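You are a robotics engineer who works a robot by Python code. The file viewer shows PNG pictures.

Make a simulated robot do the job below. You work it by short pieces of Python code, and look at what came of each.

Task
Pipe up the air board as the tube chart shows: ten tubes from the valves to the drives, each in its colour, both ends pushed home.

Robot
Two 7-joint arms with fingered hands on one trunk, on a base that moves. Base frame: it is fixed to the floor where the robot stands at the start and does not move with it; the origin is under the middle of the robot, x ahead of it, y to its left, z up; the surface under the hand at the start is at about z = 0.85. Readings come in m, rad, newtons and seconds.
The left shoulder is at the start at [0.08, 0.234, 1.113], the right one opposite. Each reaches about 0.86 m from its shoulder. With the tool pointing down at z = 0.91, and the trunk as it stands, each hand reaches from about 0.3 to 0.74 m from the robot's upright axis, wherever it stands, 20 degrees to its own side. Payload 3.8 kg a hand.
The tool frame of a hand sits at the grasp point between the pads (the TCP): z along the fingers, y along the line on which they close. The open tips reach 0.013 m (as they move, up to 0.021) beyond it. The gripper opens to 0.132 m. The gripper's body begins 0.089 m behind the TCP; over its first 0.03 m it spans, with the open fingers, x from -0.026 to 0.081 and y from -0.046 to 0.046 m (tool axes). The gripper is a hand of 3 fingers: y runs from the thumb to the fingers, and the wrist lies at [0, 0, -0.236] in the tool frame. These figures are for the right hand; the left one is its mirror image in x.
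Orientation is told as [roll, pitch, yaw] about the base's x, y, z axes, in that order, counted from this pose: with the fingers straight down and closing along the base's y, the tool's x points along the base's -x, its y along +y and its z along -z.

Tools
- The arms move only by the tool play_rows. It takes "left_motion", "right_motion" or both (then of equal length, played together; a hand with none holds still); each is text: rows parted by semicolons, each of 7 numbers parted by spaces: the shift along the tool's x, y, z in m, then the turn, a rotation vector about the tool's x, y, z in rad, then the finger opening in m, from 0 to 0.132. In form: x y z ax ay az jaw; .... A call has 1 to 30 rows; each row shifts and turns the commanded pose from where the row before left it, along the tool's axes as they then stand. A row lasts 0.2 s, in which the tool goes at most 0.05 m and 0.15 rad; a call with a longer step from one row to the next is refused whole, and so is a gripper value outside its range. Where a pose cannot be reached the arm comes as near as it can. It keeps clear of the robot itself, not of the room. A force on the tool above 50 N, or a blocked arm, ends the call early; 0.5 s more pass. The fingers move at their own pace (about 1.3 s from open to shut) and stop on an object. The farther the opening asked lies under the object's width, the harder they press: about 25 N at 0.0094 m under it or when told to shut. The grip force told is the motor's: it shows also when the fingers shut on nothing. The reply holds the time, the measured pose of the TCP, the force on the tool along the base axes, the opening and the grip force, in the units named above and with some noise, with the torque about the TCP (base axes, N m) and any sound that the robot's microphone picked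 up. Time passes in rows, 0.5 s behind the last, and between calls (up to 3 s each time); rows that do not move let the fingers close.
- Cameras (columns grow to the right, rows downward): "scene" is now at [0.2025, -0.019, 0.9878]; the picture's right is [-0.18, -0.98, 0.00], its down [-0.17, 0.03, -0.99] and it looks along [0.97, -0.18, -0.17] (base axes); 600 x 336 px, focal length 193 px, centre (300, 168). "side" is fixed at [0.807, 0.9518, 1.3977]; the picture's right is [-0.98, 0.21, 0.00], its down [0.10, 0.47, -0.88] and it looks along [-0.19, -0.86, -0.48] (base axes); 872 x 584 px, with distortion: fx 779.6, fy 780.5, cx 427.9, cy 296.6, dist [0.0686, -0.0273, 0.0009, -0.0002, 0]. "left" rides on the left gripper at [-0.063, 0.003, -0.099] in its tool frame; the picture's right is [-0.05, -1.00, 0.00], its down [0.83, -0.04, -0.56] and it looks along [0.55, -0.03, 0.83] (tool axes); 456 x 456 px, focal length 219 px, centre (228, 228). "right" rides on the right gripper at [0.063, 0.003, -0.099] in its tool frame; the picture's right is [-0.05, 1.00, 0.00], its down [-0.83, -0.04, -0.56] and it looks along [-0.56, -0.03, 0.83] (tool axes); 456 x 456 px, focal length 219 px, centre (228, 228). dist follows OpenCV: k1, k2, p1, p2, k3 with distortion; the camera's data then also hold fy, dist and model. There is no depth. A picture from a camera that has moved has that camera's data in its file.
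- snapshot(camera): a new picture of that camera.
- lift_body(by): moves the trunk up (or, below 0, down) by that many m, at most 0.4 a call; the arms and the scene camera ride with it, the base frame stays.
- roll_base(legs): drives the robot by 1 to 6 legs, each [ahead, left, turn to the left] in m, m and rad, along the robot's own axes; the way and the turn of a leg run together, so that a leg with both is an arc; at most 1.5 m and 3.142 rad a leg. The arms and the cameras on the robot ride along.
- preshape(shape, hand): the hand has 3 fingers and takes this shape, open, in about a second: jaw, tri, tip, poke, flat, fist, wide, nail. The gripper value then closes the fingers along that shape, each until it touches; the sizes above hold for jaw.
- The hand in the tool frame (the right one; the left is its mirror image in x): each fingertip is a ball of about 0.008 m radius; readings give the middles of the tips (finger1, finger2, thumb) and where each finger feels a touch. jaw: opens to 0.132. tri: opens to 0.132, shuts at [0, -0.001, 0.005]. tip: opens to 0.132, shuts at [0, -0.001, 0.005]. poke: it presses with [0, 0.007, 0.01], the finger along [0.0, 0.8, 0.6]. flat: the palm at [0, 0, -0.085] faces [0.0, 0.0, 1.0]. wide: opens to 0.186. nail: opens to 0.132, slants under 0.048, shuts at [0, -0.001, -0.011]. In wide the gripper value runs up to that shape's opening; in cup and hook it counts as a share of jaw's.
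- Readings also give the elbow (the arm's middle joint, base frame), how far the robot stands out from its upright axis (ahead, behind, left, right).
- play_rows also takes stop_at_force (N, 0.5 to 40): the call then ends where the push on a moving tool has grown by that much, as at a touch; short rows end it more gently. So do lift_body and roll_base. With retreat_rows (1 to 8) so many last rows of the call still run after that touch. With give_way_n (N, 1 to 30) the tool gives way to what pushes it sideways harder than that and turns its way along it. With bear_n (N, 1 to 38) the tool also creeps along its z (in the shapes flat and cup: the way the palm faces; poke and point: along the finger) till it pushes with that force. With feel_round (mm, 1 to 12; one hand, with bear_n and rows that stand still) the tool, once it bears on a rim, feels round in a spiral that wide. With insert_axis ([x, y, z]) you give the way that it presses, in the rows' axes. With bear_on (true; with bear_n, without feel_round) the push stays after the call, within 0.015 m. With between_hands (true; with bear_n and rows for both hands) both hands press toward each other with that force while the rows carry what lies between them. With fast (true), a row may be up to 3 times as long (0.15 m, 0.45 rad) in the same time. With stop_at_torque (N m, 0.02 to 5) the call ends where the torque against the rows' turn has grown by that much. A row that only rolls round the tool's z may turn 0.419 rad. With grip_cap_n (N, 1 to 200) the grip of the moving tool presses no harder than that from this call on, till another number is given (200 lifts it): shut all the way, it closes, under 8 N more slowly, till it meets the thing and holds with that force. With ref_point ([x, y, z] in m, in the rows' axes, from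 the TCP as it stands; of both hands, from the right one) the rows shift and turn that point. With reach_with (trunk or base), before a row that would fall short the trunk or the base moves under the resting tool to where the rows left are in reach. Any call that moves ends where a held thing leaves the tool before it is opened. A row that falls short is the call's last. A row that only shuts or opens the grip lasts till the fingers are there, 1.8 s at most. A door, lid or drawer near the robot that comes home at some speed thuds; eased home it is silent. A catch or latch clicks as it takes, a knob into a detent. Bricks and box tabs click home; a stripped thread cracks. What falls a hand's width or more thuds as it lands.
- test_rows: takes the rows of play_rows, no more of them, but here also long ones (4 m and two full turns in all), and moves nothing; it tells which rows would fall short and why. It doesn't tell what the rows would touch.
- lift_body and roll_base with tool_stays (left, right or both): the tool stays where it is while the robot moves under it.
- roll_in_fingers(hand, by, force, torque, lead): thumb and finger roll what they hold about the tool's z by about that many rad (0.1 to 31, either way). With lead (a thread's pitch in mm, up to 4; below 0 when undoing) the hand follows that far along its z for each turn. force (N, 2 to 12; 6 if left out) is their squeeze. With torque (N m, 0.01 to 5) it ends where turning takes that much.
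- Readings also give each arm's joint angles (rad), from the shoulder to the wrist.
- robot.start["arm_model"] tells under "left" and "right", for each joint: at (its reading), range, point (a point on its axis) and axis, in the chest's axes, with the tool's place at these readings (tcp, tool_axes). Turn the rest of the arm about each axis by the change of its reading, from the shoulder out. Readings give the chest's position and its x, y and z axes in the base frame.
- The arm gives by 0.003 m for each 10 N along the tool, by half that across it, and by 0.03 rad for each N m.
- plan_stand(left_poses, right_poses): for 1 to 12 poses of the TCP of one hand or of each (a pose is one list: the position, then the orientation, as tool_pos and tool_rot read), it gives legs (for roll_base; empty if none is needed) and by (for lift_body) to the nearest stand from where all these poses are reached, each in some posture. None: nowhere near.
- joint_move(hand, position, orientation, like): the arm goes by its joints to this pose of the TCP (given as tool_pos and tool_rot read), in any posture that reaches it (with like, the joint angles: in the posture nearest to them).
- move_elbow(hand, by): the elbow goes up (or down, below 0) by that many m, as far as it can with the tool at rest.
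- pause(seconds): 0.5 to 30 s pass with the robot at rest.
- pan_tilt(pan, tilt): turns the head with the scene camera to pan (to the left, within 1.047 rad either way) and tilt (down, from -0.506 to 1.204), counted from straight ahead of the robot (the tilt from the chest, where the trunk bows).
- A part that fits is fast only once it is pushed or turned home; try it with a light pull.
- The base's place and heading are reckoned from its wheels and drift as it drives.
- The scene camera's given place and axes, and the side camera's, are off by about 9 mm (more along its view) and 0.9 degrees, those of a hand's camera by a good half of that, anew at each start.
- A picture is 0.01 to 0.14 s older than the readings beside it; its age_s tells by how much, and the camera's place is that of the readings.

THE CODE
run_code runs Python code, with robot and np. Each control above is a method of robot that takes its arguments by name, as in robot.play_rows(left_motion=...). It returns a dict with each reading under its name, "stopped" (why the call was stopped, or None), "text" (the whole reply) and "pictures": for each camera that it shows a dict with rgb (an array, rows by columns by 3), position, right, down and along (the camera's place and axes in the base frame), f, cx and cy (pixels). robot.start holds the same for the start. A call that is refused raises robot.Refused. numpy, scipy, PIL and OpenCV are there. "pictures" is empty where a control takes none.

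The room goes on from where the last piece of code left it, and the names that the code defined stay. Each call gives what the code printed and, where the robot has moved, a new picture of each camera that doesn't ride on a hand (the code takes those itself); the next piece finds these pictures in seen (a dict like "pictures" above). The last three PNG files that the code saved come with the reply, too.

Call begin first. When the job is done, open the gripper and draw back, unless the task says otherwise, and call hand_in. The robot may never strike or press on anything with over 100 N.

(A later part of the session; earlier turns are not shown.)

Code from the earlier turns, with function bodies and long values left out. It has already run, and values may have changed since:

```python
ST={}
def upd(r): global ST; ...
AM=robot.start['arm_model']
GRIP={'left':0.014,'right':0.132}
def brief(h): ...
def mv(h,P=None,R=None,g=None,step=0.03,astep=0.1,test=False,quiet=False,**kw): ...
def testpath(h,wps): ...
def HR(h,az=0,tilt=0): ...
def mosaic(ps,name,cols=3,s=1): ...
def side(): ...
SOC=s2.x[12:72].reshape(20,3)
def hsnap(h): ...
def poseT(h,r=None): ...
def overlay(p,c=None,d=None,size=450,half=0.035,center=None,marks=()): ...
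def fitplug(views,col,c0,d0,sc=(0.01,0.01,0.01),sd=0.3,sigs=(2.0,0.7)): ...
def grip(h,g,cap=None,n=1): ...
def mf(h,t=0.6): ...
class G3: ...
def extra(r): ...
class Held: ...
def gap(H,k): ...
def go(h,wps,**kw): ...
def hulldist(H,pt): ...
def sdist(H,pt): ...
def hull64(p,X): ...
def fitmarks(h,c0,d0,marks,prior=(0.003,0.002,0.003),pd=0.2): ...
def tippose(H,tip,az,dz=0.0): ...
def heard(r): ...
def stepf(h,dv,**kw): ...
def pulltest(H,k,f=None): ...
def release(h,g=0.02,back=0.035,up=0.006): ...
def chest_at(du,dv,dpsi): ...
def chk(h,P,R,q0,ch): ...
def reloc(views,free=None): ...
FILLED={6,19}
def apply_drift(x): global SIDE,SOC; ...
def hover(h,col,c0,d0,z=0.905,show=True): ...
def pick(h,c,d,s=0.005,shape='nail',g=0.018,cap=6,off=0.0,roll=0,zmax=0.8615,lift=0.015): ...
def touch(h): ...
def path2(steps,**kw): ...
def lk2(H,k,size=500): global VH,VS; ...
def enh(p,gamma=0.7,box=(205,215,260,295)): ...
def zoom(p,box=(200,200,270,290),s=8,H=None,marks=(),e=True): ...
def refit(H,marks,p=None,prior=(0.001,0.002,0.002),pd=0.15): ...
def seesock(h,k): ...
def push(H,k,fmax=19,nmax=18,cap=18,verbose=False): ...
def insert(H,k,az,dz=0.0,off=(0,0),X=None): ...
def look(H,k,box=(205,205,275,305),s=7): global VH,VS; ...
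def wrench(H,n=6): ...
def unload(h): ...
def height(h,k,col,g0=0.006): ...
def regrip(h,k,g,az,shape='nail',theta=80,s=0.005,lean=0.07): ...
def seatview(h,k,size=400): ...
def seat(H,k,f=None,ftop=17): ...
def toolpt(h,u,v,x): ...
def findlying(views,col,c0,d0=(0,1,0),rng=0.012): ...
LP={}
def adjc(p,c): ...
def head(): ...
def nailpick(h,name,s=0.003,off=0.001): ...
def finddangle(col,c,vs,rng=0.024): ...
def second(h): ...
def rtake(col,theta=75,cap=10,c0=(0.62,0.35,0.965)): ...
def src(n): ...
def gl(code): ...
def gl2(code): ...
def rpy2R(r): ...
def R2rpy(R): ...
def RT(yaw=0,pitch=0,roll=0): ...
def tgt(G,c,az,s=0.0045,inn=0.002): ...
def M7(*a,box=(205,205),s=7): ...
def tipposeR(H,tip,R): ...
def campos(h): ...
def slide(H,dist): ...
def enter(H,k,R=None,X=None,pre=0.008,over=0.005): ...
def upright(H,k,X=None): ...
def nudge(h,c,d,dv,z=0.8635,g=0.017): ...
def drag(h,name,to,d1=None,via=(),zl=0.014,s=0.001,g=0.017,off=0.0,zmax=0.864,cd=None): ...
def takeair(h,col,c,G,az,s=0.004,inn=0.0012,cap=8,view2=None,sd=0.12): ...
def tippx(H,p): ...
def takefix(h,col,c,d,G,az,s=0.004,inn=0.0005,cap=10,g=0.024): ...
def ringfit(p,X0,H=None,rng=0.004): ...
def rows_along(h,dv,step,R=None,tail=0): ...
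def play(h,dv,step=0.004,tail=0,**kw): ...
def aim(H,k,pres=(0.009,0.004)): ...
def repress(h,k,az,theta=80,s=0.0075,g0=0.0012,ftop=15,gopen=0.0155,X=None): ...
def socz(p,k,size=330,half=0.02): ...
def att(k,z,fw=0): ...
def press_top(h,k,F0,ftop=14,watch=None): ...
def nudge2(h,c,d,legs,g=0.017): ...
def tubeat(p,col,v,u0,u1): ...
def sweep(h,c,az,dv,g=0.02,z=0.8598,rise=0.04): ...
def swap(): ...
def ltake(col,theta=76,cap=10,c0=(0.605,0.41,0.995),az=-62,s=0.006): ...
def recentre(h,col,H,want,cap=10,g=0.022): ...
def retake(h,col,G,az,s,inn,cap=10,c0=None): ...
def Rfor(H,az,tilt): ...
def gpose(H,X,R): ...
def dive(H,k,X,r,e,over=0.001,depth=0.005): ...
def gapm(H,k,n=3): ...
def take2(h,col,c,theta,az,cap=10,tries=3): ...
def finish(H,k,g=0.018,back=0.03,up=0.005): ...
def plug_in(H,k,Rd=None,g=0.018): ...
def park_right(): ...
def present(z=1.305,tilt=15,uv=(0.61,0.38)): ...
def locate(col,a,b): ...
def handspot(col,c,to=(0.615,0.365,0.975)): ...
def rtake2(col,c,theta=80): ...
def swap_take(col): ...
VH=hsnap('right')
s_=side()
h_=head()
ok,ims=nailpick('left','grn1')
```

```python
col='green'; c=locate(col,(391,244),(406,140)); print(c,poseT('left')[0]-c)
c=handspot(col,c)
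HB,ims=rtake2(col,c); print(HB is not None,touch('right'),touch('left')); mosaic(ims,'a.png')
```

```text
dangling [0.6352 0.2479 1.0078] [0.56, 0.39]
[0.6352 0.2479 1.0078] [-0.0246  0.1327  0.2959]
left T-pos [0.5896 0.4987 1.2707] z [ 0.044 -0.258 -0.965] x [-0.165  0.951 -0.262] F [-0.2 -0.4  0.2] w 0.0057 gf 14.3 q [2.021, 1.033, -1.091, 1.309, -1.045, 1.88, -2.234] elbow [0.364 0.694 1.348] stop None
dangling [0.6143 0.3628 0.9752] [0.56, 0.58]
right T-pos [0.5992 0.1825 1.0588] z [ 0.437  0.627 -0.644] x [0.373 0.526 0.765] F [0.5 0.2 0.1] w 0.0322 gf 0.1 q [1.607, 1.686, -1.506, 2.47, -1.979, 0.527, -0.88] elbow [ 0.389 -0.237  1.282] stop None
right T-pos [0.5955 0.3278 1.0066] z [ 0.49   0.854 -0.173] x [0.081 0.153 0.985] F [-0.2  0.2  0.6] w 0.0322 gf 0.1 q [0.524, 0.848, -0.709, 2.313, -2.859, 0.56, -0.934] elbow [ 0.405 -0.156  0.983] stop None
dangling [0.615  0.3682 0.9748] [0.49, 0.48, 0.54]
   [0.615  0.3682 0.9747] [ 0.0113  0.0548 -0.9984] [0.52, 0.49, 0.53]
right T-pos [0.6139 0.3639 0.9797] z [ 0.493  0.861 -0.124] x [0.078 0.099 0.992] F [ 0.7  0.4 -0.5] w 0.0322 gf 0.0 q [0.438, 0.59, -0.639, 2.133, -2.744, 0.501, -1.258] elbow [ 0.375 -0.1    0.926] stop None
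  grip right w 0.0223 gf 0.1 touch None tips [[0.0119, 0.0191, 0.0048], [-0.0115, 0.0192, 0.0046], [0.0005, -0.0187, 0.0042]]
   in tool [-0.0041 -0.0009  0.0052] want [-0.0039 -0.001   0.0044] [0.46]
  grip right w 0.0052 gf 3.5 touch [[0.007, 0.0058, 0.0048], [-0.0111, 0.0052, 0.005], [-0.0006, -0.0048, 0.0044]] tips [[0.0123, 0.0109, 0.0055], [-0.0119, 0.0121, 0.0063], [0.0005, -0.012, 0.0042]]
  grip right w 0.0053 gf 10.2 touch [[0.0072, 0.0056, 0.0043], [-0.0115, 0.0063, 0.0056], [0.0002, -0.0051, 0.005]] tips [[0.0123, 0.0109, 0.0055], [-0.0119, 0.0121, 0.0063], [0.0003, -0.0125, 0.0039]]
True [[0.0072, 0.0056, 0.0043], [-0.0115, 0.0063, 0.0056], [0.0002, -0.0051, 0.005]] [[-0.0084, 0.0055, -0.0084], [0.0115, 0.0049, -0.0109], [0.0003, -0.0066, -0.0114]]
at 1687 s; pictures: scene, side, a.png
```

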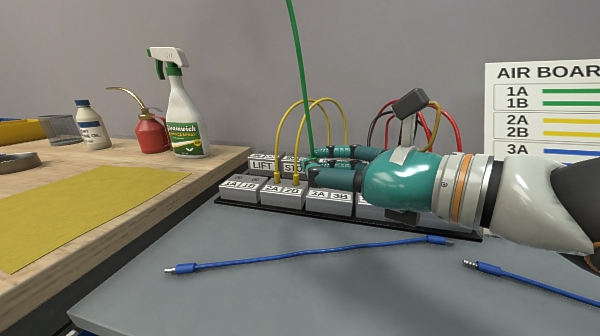

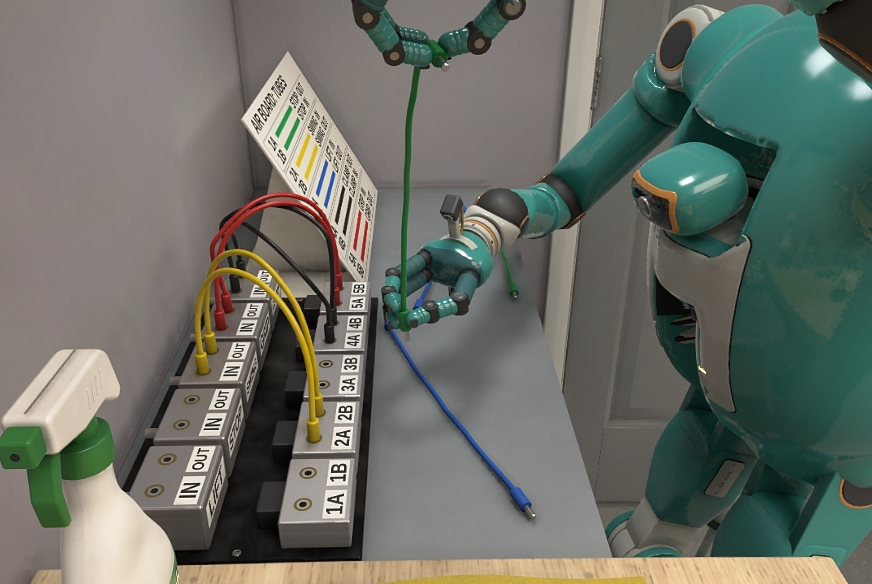

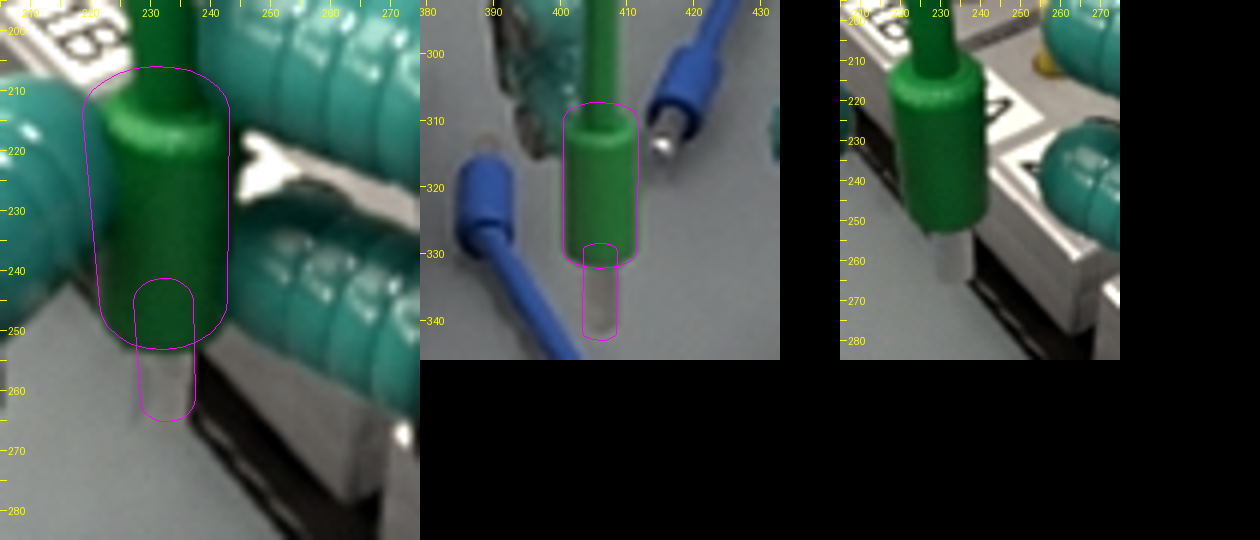

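```python
HA,ims=swap_take(col); print(HA is not None,touch('right'),touch('left')); mosaic(ims,'a.png')
```

```text
left T-pos [0.6194 0.4411 1.0293] z [ 0.366 -0.784 -0.502] x [-0.213  0.455 -0.865] F [0.3 0.2 0.4] w 0.0049 gf 9.9 q [1.094, 1.215, -0.97, 1.869, -1.005, 0.667, -2.374] elbow [0.283 0.786 1.156] stop None
right T-pos [0.6023 0.281  1.2903] z [ 0.096  0.363 -0.927] x [0.226 0.899 0.375] F [ 1.  -0.8 -0.3] w 0.0051 gf 10.3 q [1.913, 0.922, -0.817, 1.541, -1.22, 1.787, -1.468] elbow [ 0.524 -0.043  1.332] stop None
[[-0.0069, 0.0037, -0.0061], [0.011, 0.0052, -0.009], [0.0015, -0.0057, -0.0089]] [[0.0071, 0.0074, 0.0048], [-0.0102, 0.0061, 0.0049], [-0.0004, -0.0047, 0.0049]]
  grip left w 0.0386 gf 0.0 touch None tips [[-0.012, 0.027, -0.0106], [0.0127, 0.0283, -0.0108], [0.0005, -0.0302, -0.012]]
left T-pos [0.5942 0.4963 1.0641] z [ 0.367 -0.783 -0.502] x [-0.213  0.455 -0.865] F [-0.6  0.2  0.2] w 0.0386 gf 0.1 q [1.031, 1.382, -0.853, 1.888, -0.82, 0.777, -2.503] elbow [0.238 0.81  1.184] stop None
  grip left w 0.0363 gf 0.2 touch None tips [[-0.0124, 0.0265, 0.0053], [0.0123, 0.0265, 0.0051], [-0.0009, -0.0274, 0.0034]]
[[0.0076, 0.0068, 0.0055], [-0.0114, 0.005, 0.0045], [-0.0009, -0.0044, 0.005]]
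dangling [0.6284 0.4351 0.9997] [0.45, 0.51]
left T-pos [0.6114 0.47   1.0316] z [ 0.459 -0.877 -0.141] x [-0.069  0.124 -0.99 ] F [-0.3  0.  -0.4] w 0.034 gf 0.3 q [0.632, 1.094, -0.572, 1.82, -0.691, 0.651, -2.862] elbow [0.224 0.785 1.059] stop None
dangling [0.6291 0.4352 0.9999] [0.53, 0.53, 0.53]
   [0.6292 0.4351 0.9999] [ 0.0185  0.0409 -0.999 ] [0.54, 0.55, 0.55]
left T-pos [0.6289 0.4389 1.0065] z [ 0.47  -0.868 -0.16 ] x [-0.046  0.157 -0.986] F [ 0.6  0.4 -0.6] w 0.034 gf 0.1 q [0.627, 0.941, -0.552, 1.789, -0.939, 0.646, -2.758] elbow [0.242 0.76  1.026] stop None
  grip left w 0.0253 gf 0.0 touch None tips [[-0.0119, 0.0198, 0.0052], [0.0117, 0.0196, 0.0046], [-0.0002, -0.0214, 0.0041]]
   in tool [ 0.0064 -0.0025  0.0038] want [ 0.0054 -0.001   0.0047] [0.52]
   in tool [ 0.0057 -0.0008  0.0039] want [ 0.0054 -0.001   0.0047] [0.51]
  grip left w 0.0054 gf 3.9 touch [[-0.0056, 0.0022, 0.0067], [0.0114, 0.006, 0.0077], [-0.0015, -0.0077, 0.006]] tips [[-0.012, 0.0063, 0.0058], [0.0121, 0.0127, 0.0054], [0.0007, -0.0144, 0.0042]]
  grip left w 0.0054 gf 9.8 touch [[-0.0048, 0.0028, 0.0064], [0.0106, 0.0048, 0.0068], [-0.0009, -0.0077, 0.0054]] tips [[-0.012, 0.0063, 0.0058], [0.0115, 0.0099, 0.0041], [0.0008, -0.0132, 0.0032]]
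True [[0.0069, 0.0068, 0.0047], [-0.0115, 0.0055, 0.0049], [-0.001, -0.0039, 0.0045]] [[-0.0048, 0.0028, 0.0064], [0.0106, 0.0048, 0.0068], [-0.0009, -0.0077, 0.0054]]
at 1718 s; pictures: scene, side, a.png
```

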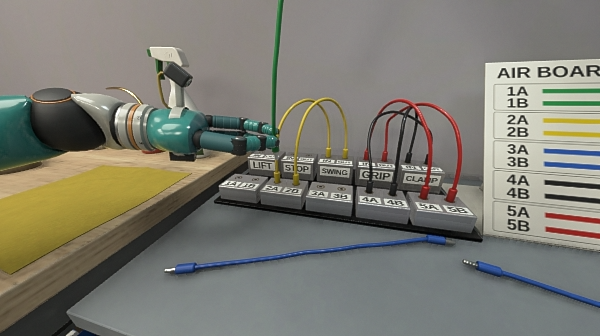

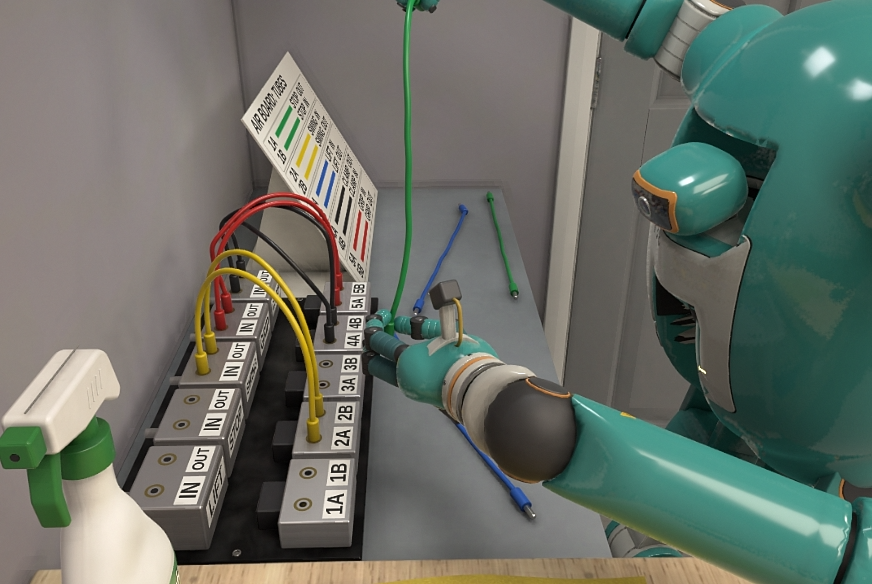

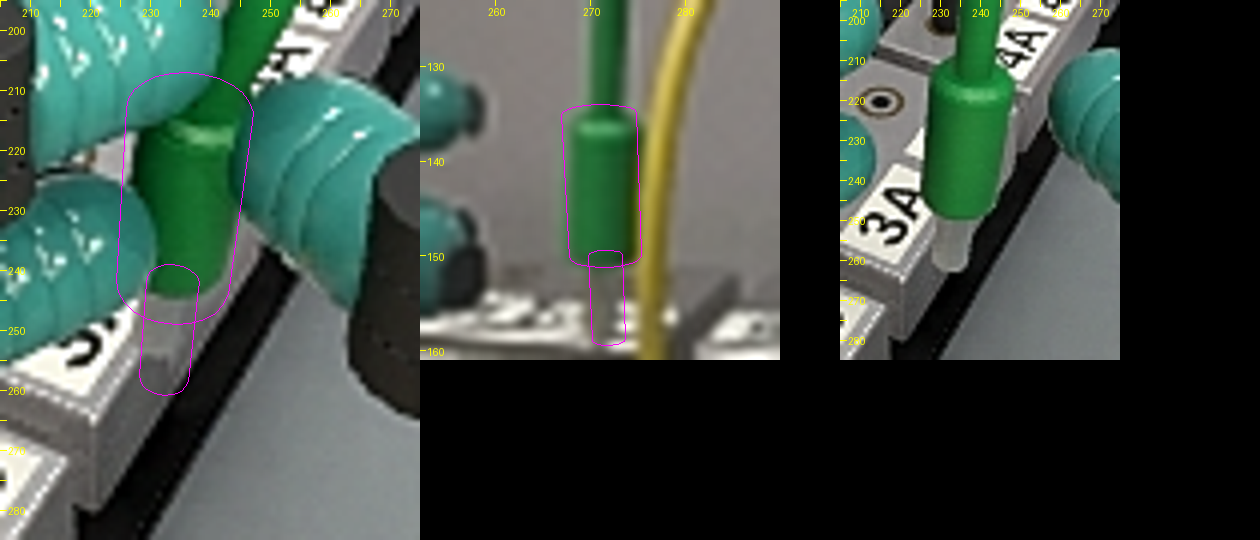

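```python
refit(HA,M7(('s',133,135),('s',175,297),('s',225,272),('s',150,290),('p',140,335),('p',183,335),('p',158,363),box=(205,195),s=6))
c,d=HA.world(); print(c,d)
mosaic([zoom(hsnap('left'),(205,195,275,285),6,H=HA),overlay(head(),c,d,540,0.03)],'a.png')
k=13
for az in (-55,-50,-45):
    Rd=Rfor(HA,az,74); a=np.array([np.cos(np.radians(az)),np.sin(np.radians(az)),0])
    P,_=tipposeR(HA,SOC[k]+[0,0,-0.016],Rd)
    print(az,testpath('left',[((0.70,0.53,1.03),HR('left',-58,68)),((0.80,0.50,0.99),HR('left',az,72)),tipposeR(HA,SOC[k]-a*0.008+[0,0,0.015],Rd),(P,Rd)]).split('\n')[0][:250],P-Rd[:,2]*0.236,Rd@HA.d)
```

```text
held c [ 0.0045 -0.0006  0.0083] d [0.9813 0.0405 0.1881] res [-0.5 -0.3  1.6  0.3  0.3 -0.3  0.1 -0.6 -0.3 -1.2 -1.   0.2]
[0.6303 0.4316 1.0002] [ 0.0787  0.0095 -0.9969]
-55 every row is in reach [0.7064 0.6142 0.993 ] [-0.0515  0.0736 -0.996 ]
-50 every row is in reach [0.6904 0.602  0.993 ] [-0.0578  0.0688 -0.996 ]
-45 every row is in reach [0.6754 0.5884 0.993 ] [-0.0635  0.0635 -0.996 ]
at 1721 s; pictures: scene, side, a.png
```

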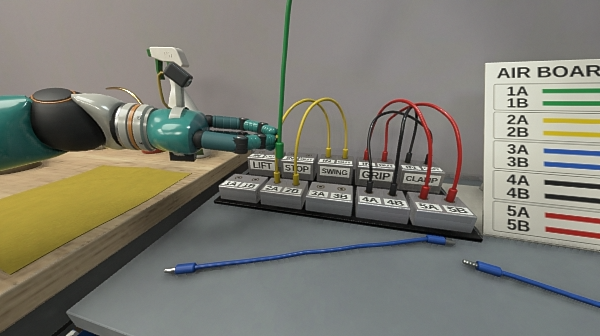

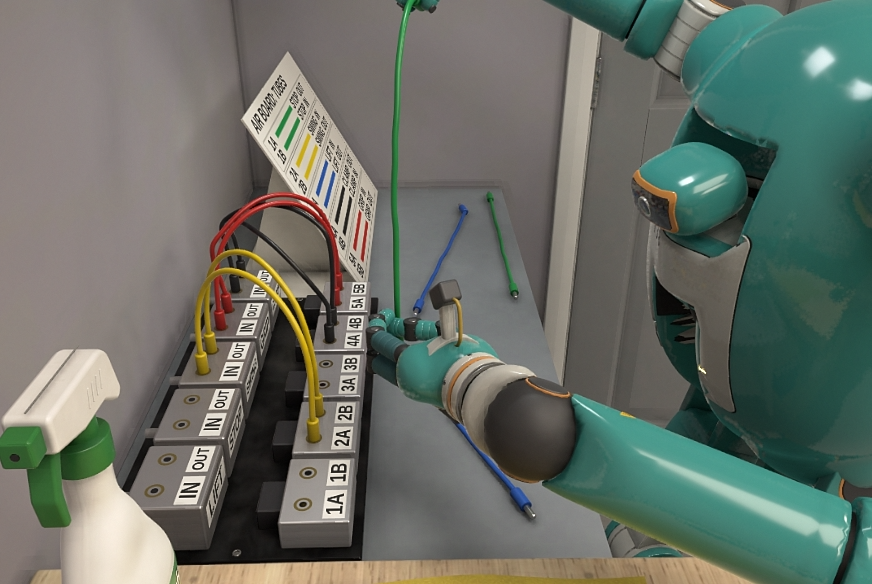

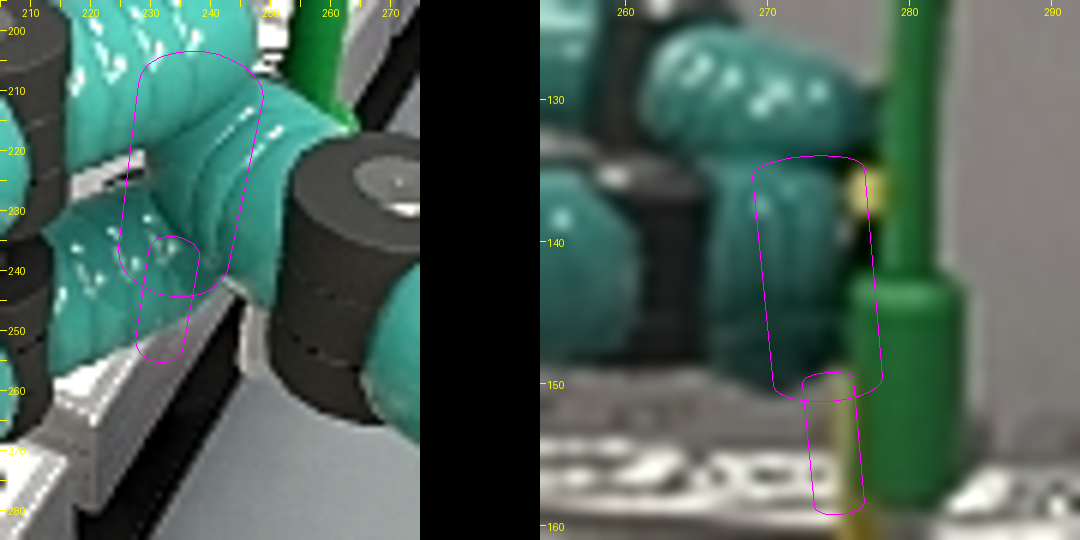

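```python
def take2(h,col,c,theta,az,cap=10,tries=3,s=None,inn=None,zok=0.0064):
    s0,inn0=(0.005,0.0014) if h=='left' else (0.004,0.0008); s=s0 if s is None else s; inn=inn0 if inn is None else inn
    G=G3(h,theta); dn=np.array([0,0,-1.]); ims=[]
    for tr in range(tries):
        P,R=G.pose(c+[0,0,s],az); GRIP[h]=0.034
        if tr or ST[h+'_grip_width']<0.03: grip(h,0.034,200,4)
        if go(h,[(P-R[:,2]*0.035+[0,0,0.02],R)],step=0.015,grip_cap_n=200) is None: return None,ims
        upd(robot.pause(seconds=2)); vs=[hsnap(h)]
        mv(h,P-R[:,2]*0.03+[0,0,-0.012],R,step=0.012,quiet=True); upd(robot.pause(seconds=0.6)); vs+=[hsnap(h),second(h)]
        c,scs=finddangle(col,c,vs,rng=0.012); c,d,scs=fitplug(vs,col,c,dn,sc=(0.003,0.003,0.003),sd=0.08,sigs=(1.0,0.7)); print('  ',c,d,scs)
        ims=[overlay(vs[2],c,d,360,0.03)]
        if min(scs)<0.2: return None,ims
        P,R=G.pose(c-d*s,az,d); P=P+R[:,2]*inn
        if go(h,[(P-R[:,2]*0.02,R),(P,R)],step=0.008) is None: return None,ims
        grip(h,0.024,None,2); want=R.T@(c-P); c2=c
        for it in range(4):
            upd(robot.pause(seconds=0.6)); p=hsnap(h); c2,_,sc2=fitplug([p],col,c2,d,sc=(0.004,0.004,0),sd=0,sigs=(1.2,0.7)); Pn,Rn=p['tool']; ct=Rn.T@(c2-Pn)
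            print('   in tool',ct,'want',want,sc2)
            if np.abs(ct-want).max()<0.0011 or it==3: break
            play(h,Rn@(ct-want)*0.8,0.002,tail=1)
        ims+=[zoom(p,(205,195,275,285),4),overlay(second(h),c2,d,360,0.03)]
        grip(h,0,4,5); t=touch(h)
        if t and all(x is not None for x in t): grip(h,0,cap,4)
        elif t: grip(h,0,7,3); grip(h,0,cap,3)
        upd(robot.pause(seconds=1.5))
        t=touch(h); H=Held(h,G.M+G.d*s+[0,0.001,0],G.d); globals()['VH']=hsnap(h); ims=[zoom(VH,(205,195,275,285),6,H=H)]+ims
        if t and all(x is not None for x in t) and 0.0015<np.mean([x[2] for x in t])<zok-0.0004 and max(x[2] for x in t)<zok+0.0008: return H,ims
        print('  grip no good',t)
    return None,ims
HA,ims=take2('left',col,np.array([0.627,0.428,0.992]),82,-62); print(HA is not None,touch('right'),touch('left'))
mosaic(ims+[zoom(hsnap('right'),(205,195,275,285),5,H=HB)],'a.png',cols=4)
```

```text
grip left w 0.0333 gf 0.1 touch None tips [[-0.0123, 0.0249, 0.0046], [0.0118, 0.025, 0.006], [-0.0005, -0.026, 0.0037]]
left T-pos [0.6084 0.4635 1.0217] z [ 0.465 -0.873 -0.146] x [-0.064  0.131 -0.989] F [ 0.6  0.5 -0.1] w 0.0334 gf 0.0 q [0.557, 1.004, -0.466, 1.834, -0.871, 0.695, -2.758] elbow [0.22  0.774 1.033] stop None
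dangling [0.6264 0.4324 0.9977] [0.54, 0.06, 0.53]
   [0.6283 0.4329 0.9977] [ 0.0021  0.0481 -0.9988] [0.11, 0.52, 0.55]
False [[0.0066, 0.007, 0.0046], [-0.0114, 0.0065, 0.0053], [-0.0016, -0.0038, 0.0053]] None
at 1727 s; pictures: scene, side, a.png
```

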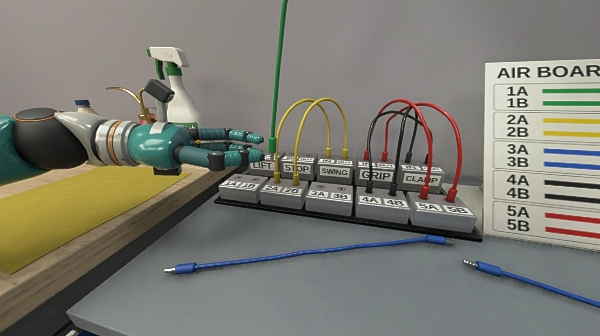

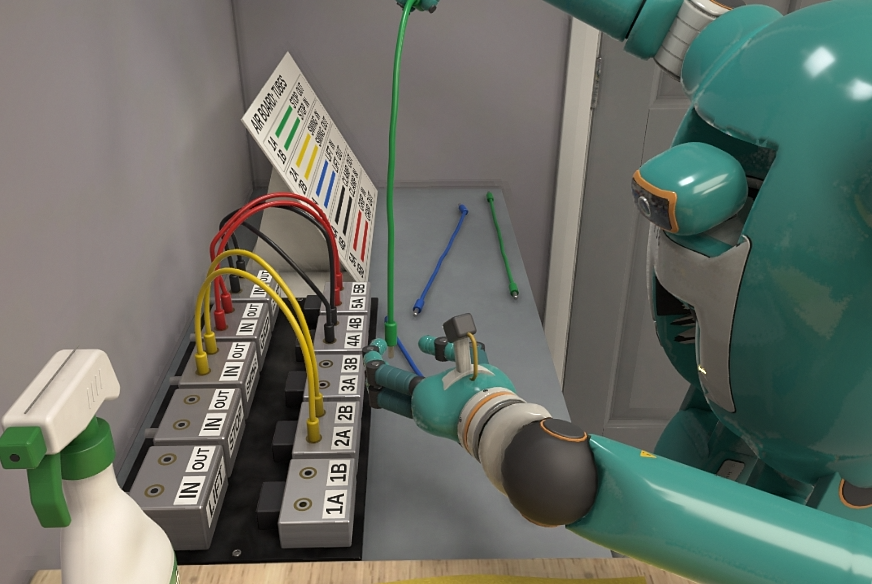

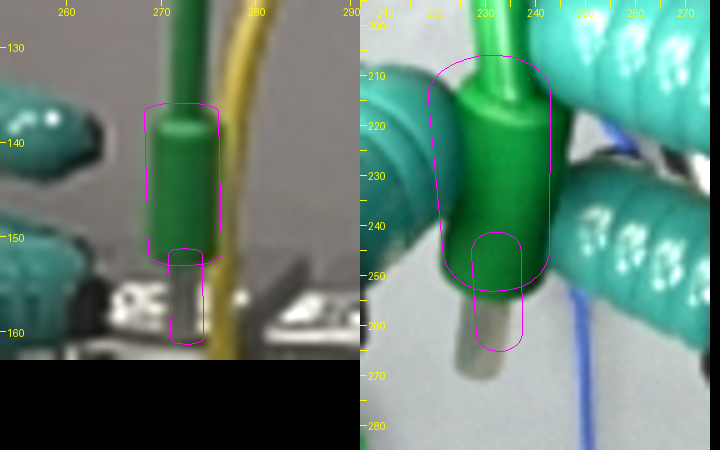

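```python
play('right',np.array([0,0,0.008]),0.002,tail=2); upd(robot.pause(seconds=3))
HA,ims=take2('left',col,np.array([0.628,0.433,1.005]),82,-62); print(HA is not None,touch('right'),touch('left'))
mosaic(ims+[zoom(hsnap('right'),(205,195,275,285),5,H=HB)],'a.png',cols=4)
```

```text
left T-pos [0.6098 0.4686 1.0351] z [ 0.465 -0.875 -0.137] x [-0.062  0.122 -0.991] F [-0.4  0.1  0.2] w 0.0334 gf 0.0 q [0.564, 1.012, -0.435, 1.838, -0.866, 0.714, -2.731] elbow [0.22  0.778 1.033] stop None
dangling [0.6281 0.4329 1.0047] [0.53, 0.5, 0.56]
   [0.6281 0.4329 1.0048] [ 0.01    0.0307 -0.9995] [0.53, 0.5, 0.57]
left T-pos [0.6279 0.4367 1.01  ] z [ 0.469 -0.869 -0.161] x [-0.061  0.15  -0.987] F [-0.2  0.6 -0.2] w 0.0334 gf 0.1 q [0.623, 0.939, -0.532, 1.806, -0.97, 0.651, -2.705] elbow [0.242 0.76  1.021] stop None
  grip left w 0.0234 gf 0.1 touch None tips [[-0.012, 0.0201, 0.0045], [0.0131, 0.02, 0.0053], [0.0004, -0.0196, 0.0032]]
   in tool [ 0.0053 -0.0013  0.005 ] want [ 0.005  -0.001   0.0038] [0.52]
   in tool [ 0.0053 -0.0011  0.0033] want [ 0.005  -0.001   0.0038] [0.53]
  grip left w 0.0055 gf 4.0 touch [[-0.0066, 0.0025, 0.0053], [0.0125, 0.0039, 0.004], [0.0002, -0.0087, 0.0041]] tips [[-0.0122, 0.0059, 0.0061], [0.012, 0.0109, 0.0045], [-0.0003, -0.0158, 0.0041]]
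  grip left w 0.0049 gf 10.3 touch [[-0.0056, 0.0031, 0.0045], [0.0109, 0.0042, 0.0036], [-0.0005, -0.0089, 0.0036]] tips [[-0.0122, 0.0059, 0.0061], [0.012, 0.0109, 0.0045], [-0.0002, -0.0143, 0.0042]]
True [[0.006, 0.0071, 0.0056], [-0.0113, 0.005, 0.0052], [-0.0014, -0.0043, 0.0049]] [[-0.0059, 0.0031, 0.0053], [0.0117, 0.0034, 0.0038], [-0.0002, -0.0081, 0.0033]]
at 1746 s; pictures: scene, side, a.png
```

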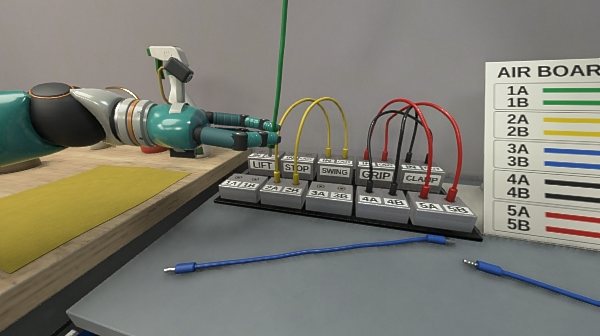

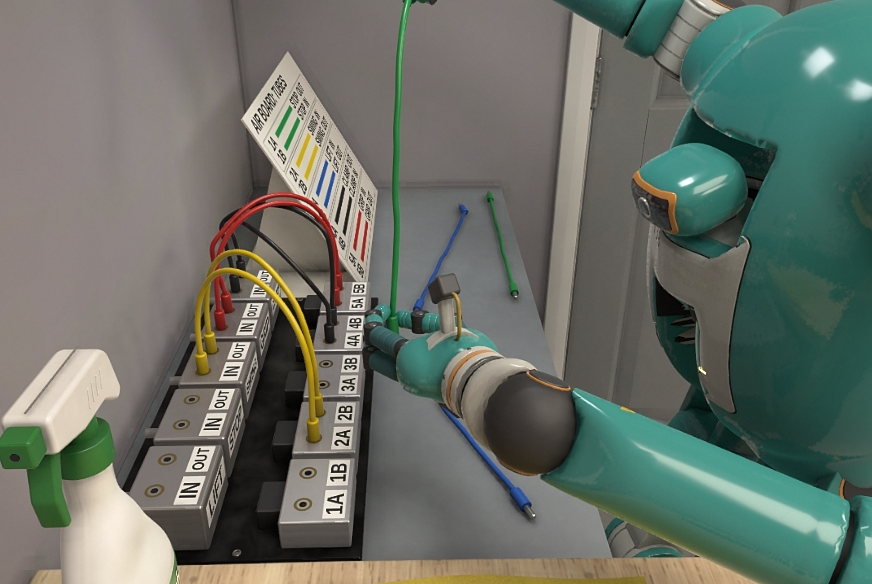

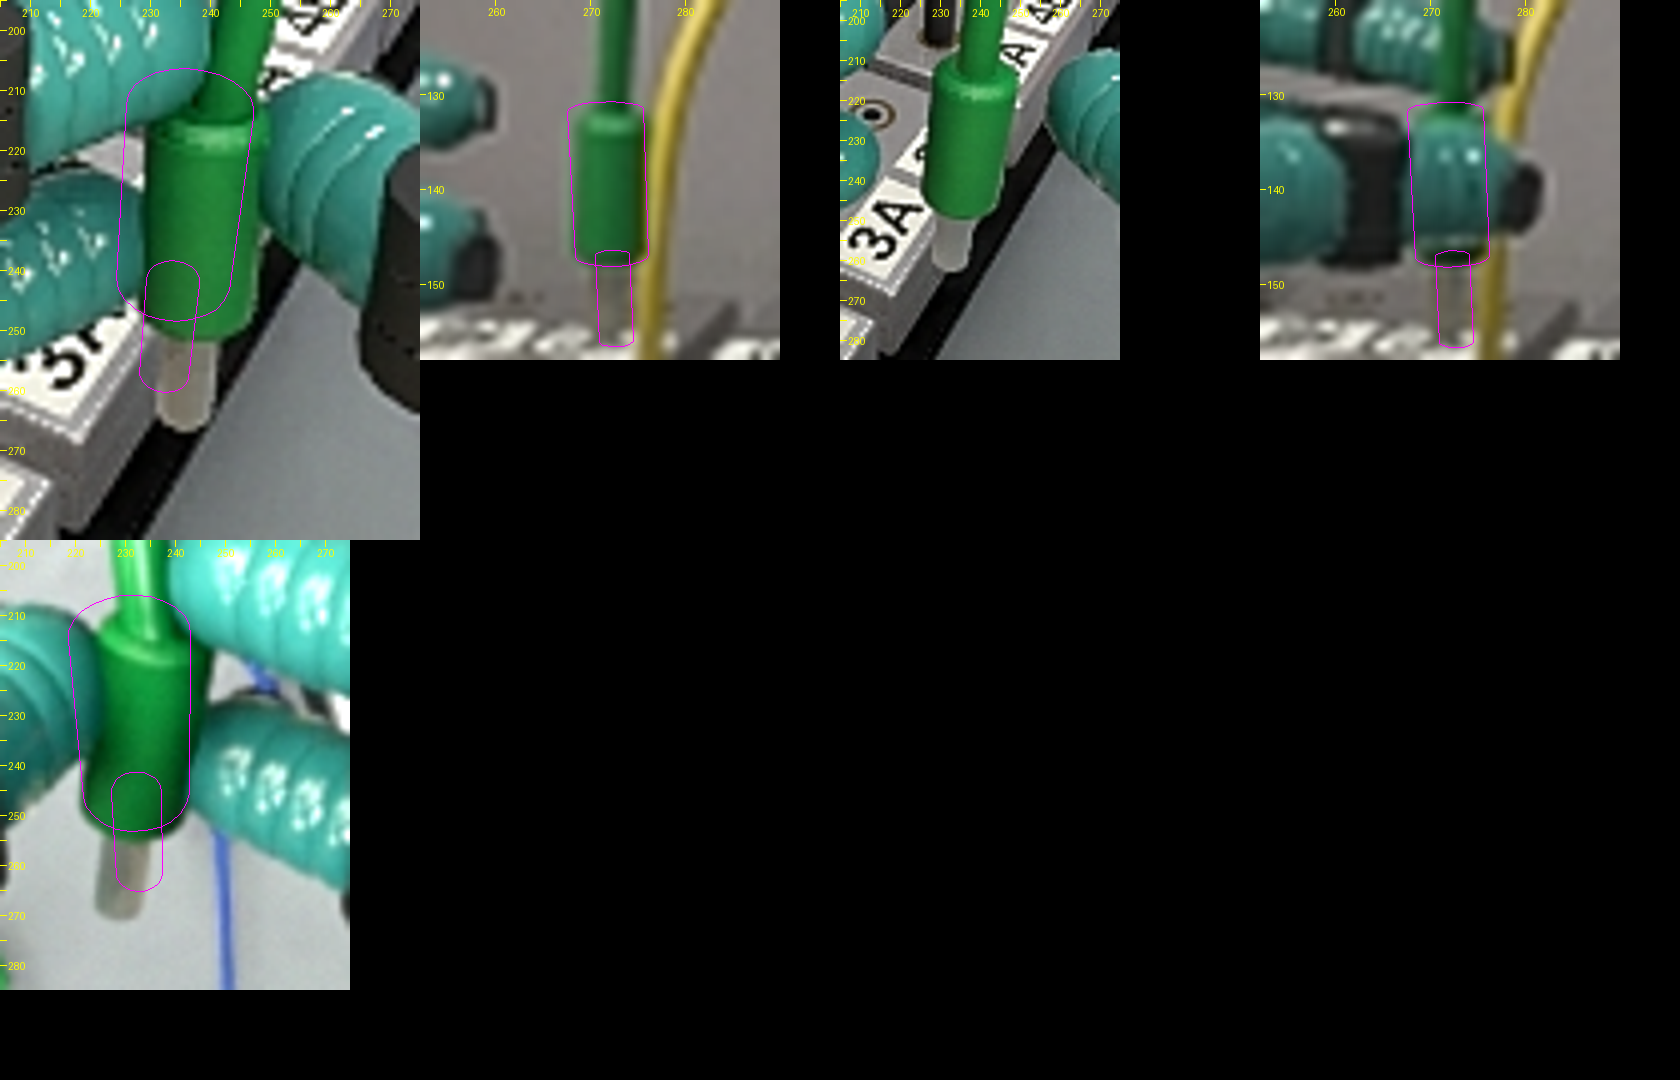

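```python
refit(HA,M7(('s',144,125),('s',267,125),('s',143,305),('s',256,305),('s',195,341),('p',157,400),('p',214,400),('p',184,432),box=(205,195),s=6))
k=13; az=-50; a=np.array([np.cos(np.radians(az)),np.sin(np.radians(az)),0]); Rd=Rfor(HA,az,77); print(Rd@HA.d)
r=path2([(([0.70,0.53,1.03],HR('left',-58,68)),([0.62,0.35,1.21],HR('right',60,10))),
         (([0.80,0.485,0.99],HR('left',az,72)),([0.655,0.41,1.16],HR('right',25,5))),
         (tipposeR(HA,SOC[k]-a*0.008+[0,0,0.015],Rd),([0.675,0.43,1.12],HR('right',-5,3)))],step=0.015,astep=0.07)
upd(robot.pause(seconds=0.6)); look(HA,k)
```

```text
held c [ 0.0055 -0.0019  0.004 ] d [ 0.9994 -0.0187 -0.0303] res [ 0.4 -1.  -0.6 -1.1 -0.1 -0.1 -1.1 -2.   1.   0.5  1.8  0.   0.2]
[-0.1635  0.1949 -0.9671]
left T-pos [0.838  0.4307 0.9569] z [ 0.628 -0.745 -0.225] x [-0.132  0.183 -0.974] F [ 0.2 -0.2 -0.4] w 0.0048 gf 10.2 q [1.054, 0.473, -0.597, 0.853, -1.035, 0.737, -2.937] elbow [0.39  0.629 1.036] stop None
right T-pos [0.6754 0.4295 1.1193] z [ 0.053 -0.001 -0.999] x [ 0.994 -0.093  0.053] F [ 0.6 -0.4  0.4] w 0.0046 gf 9.8 q [2.005, 0.243, -1.276, 0.724, -1.408, 1.735, -0.363] elbow [0.513 0.182 1.296] stop None
[[-0.0056, 0.003, 0.0053], [0.011, 0.004, 0.0045], [-0.0009, -0.0078, 0.0026]] [[0.0054, 0.0069, 0.0054], [-0.0106, 0.0057, 0.0055], [-0.0009, -0.0049, 0.0052]]
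[[-0.0062, 0.0024, 0.0049], [0.0113, 0.0034, 0.0035], [0.0009, -0.0084, 0.0029]]
at 1754 s; pictures: scene, side, a.png
```

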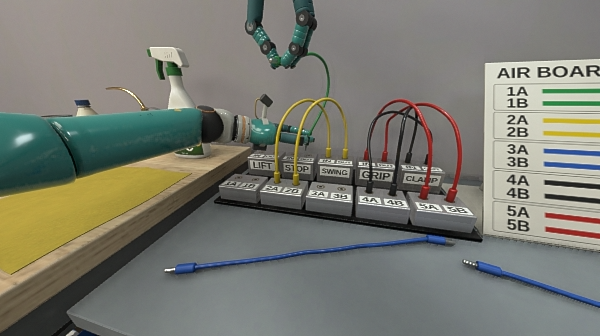

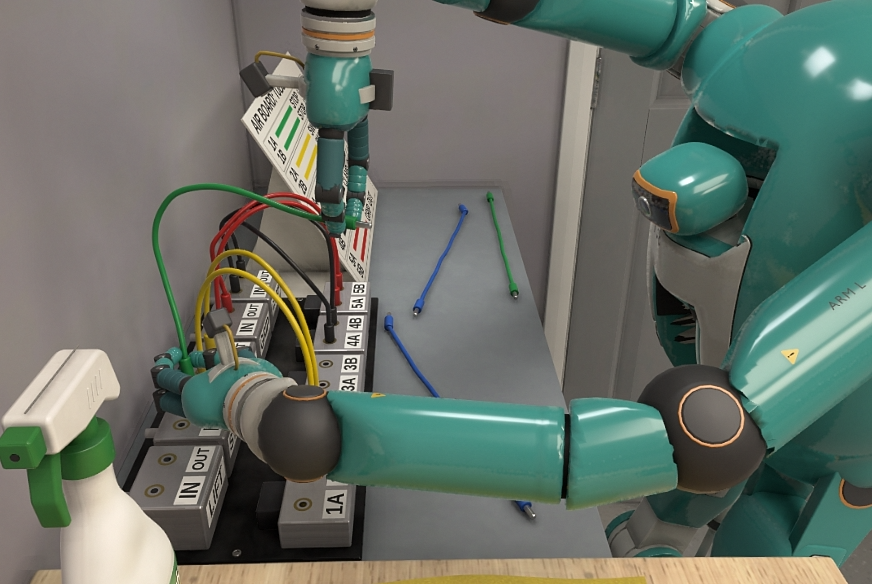

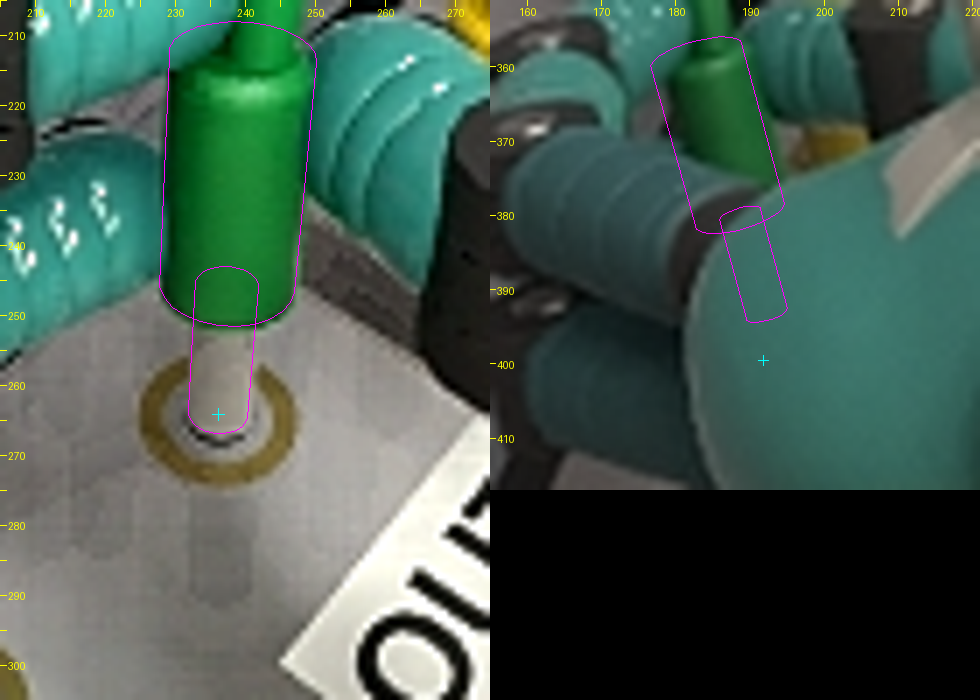

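```python
ok,ims=plug_in(HA,13); print(ok,FILLED,touch('right')); mosaic(ims,'a.png')
```

```text
ring 0.33 off [-0.0002  0.0004] along 0.0167 across [-0.0002  0.0003 -0.0002]
  ring 0.35 off [0.0002 0.0006] along 0.0052 across [ 0.0003  0.0006 -0.0002]
  ring 0.34 off [ 0.0008 -0.0006] along 0.0056 across [-0.0005 -0.0003 -0.    ]
  dive: touched False gap 0.0142 [ 1.2 -0.1 -0.2]
not in the bore
False {2, 3, 6, 7, 8, 9, 14, 15, 16, 17, 18, 19} [[0.0062, 0.0072, 0.0048], [-0.0109, 0.0057, 0.0054], [-0.0008, -0.005, 0.0045]]
at 1760 s; pictures: scene, side, a.png
```

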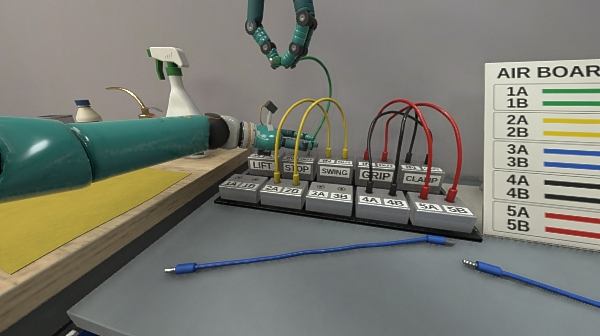

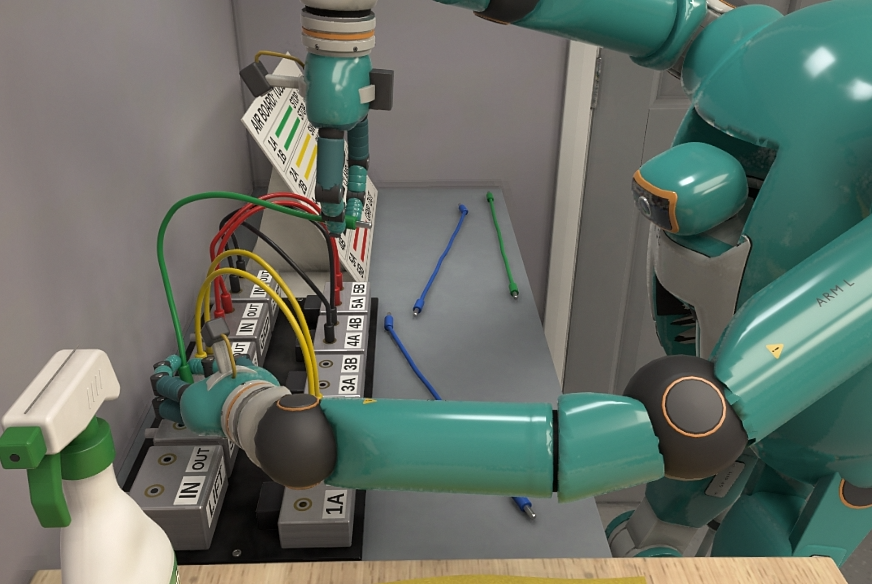

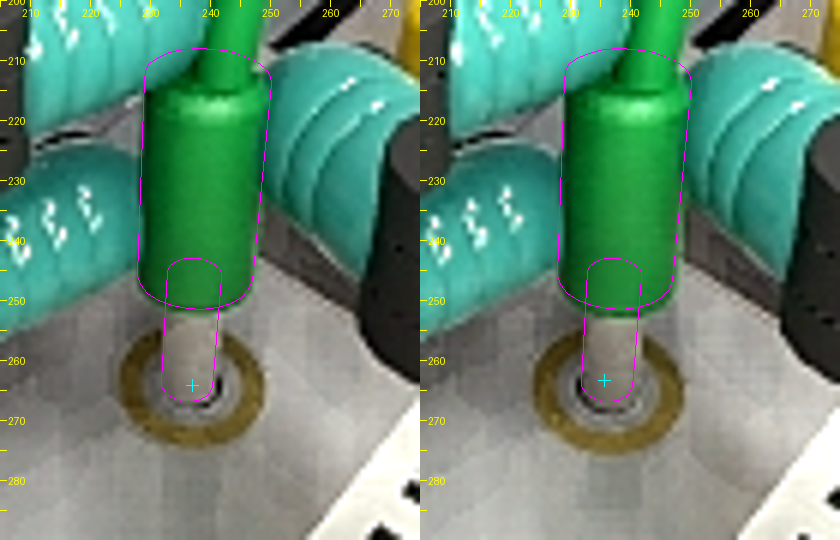

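```python
print(brief('left'),gap(HA,13))
p=hsnap('left'); X,s=ringfit(p,SOC[13],HA); c,d=HA.world(); print(X-SOC[13],c+d*0.027-X)
play('left',np.array([0,0,-0.0035]),0.001,stop_at_force=2.5); f=mf('left'); print(f,gap(HA,13),extra(ST),brief('left'))
mosaic([zoom(q,(205,200,275,290),6,H=HA,marks=[X]) for q in (p,hsnap('left'))],'a.png')
```

```text
left T-pos [0.8431 0.4223 0.943 ] z [ 0.626 -0.747 -0.225] x [-0.131  0.184 -0.974] F [-0.3  0.4 -0.5] w 0.0048 gf 10.0 q [1.068, 0.421, -0.581, 0.768, -1.025, 0.752, -3.004] elbow [0.399 0.615 1.035] stop None 0.01423417897409085
[-0.0002  0.      0.    ] [ 0.0008 -0.0001  0.0001]
[ 0.6939 -0.9793  1.19  ] 0.010988127776443535 [] left T-pos [0.8436 0.422  0.9397] z [ 0.627 -0.747 -0.223] x [-0.13   0.181 -0.975] F [ 1.6 -1.3  2.5] w 0.0049 gf 9.9 q [1.068, 0.412, -0.574, 0.749, -1.019, 0.757, -3.023] elbow [0.401 0.612 1.035] stop None
at 1762 s; pictures: scene, side, a.png
```

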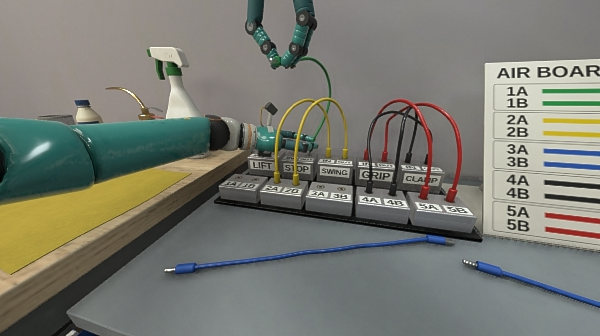

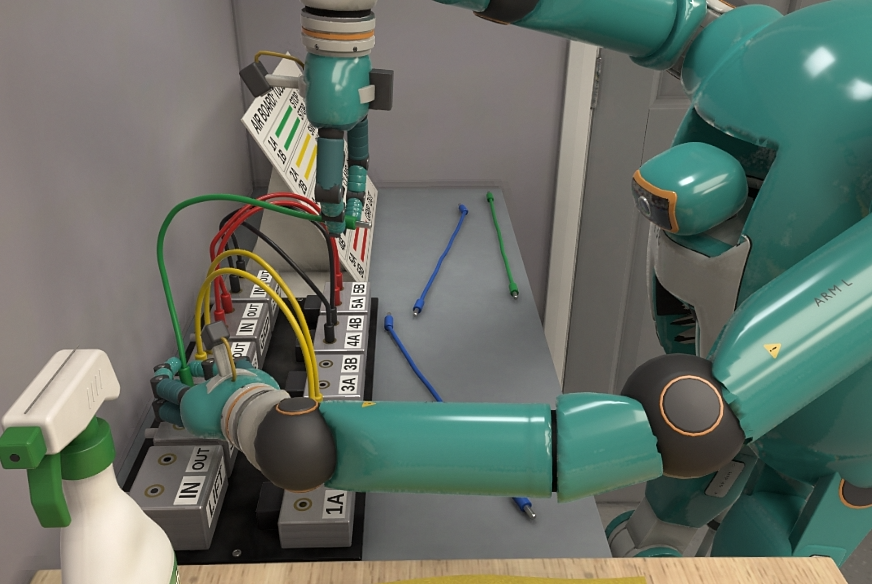

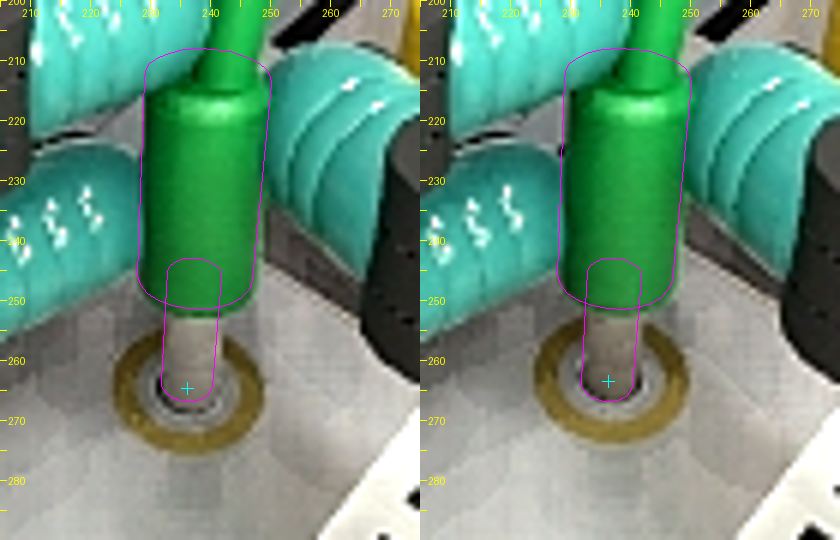

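```python
print(AM['left']['range'][6])
upright(HA,13,X); print(brief('left'))
ok,f=push(HA,13); print(ok,brief('left'))
ims=[zoom(hsnap('left'),(205,200,275,290),6,H=HA,marks=[X])]
if ok:
    finish(HA,13,0.018); ims.append(seatview('left',13,420))
mosaic(ims,'a.png'); print(touch('right'))
```

```text
[-3.00197, 3.00197]
  upright by [-0.0067  0.0067  0.    ] [ 1.5 -1.2  3.1] gap 0.0090
left T-pos [0.8375 0.4288 0.9379] z [ 0.628 -0.746 -0.221] x [-0.129  0.18  -0.975] F [ 0.4 -0.2  3.4] w 0.0047 gf 9.9 q [1.042, 0.436, -0.574, 0.794, -1.021, 0.754, -3.011] elbow [0.392 0.62  1.029] stop None
   ['heard: snap']
  push (gap mm:N) 5.5:3 4.2:5 4.0:8 4.0:10 -0.4:11 [ 1.1  0.1 10.8] [[-0.0065, 0.0019, 0.005], [0.0118, 0.0036, 0.005], [-0.0006, -0.0089, 0.0035]]
True left T-pos [0.8372 0.4282 0.9286] z [ 0.627 -0.748 -0.217] x [-0.124  0.178 -0.976] F [1.4 0.4 8.9] w 0.0046 gf 17.7 q [1.012, 0.335, -0.333, 0.733, -1.257, 0.853, -3.019] elbow [0.393 0.6   1.017] stop None
  seat 0.2:11 -0.2:13 -0.6:15 [[-0.0068, 0.0027, 0.0049], [0.0149, 0.0053, 0.0073], [0.0002, -0.0087, 0.0025]]
  tips z [0.9393 0.9156 0.9271]
left T-pos [0.8207 0.4519 0.9405] z [ 0.627 -0.746 -0.223] x [-0.129  0.183 -0.975] F [-0.8  0.2  0.3] w 0.0185 gf 0.0 q [0.918, 0.295, -0.066, 0.906, -1.571, 0.991, -2.88] elbow [0.374 0.596 0.988] stop None
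[[0.0062, 0.0069, 0.0043], [-0.0105, 0.0061, 0.0045], [-0.0007, -0.0035, 0.0051]]
at 1781 s; pictures: scene, side, a.png
```

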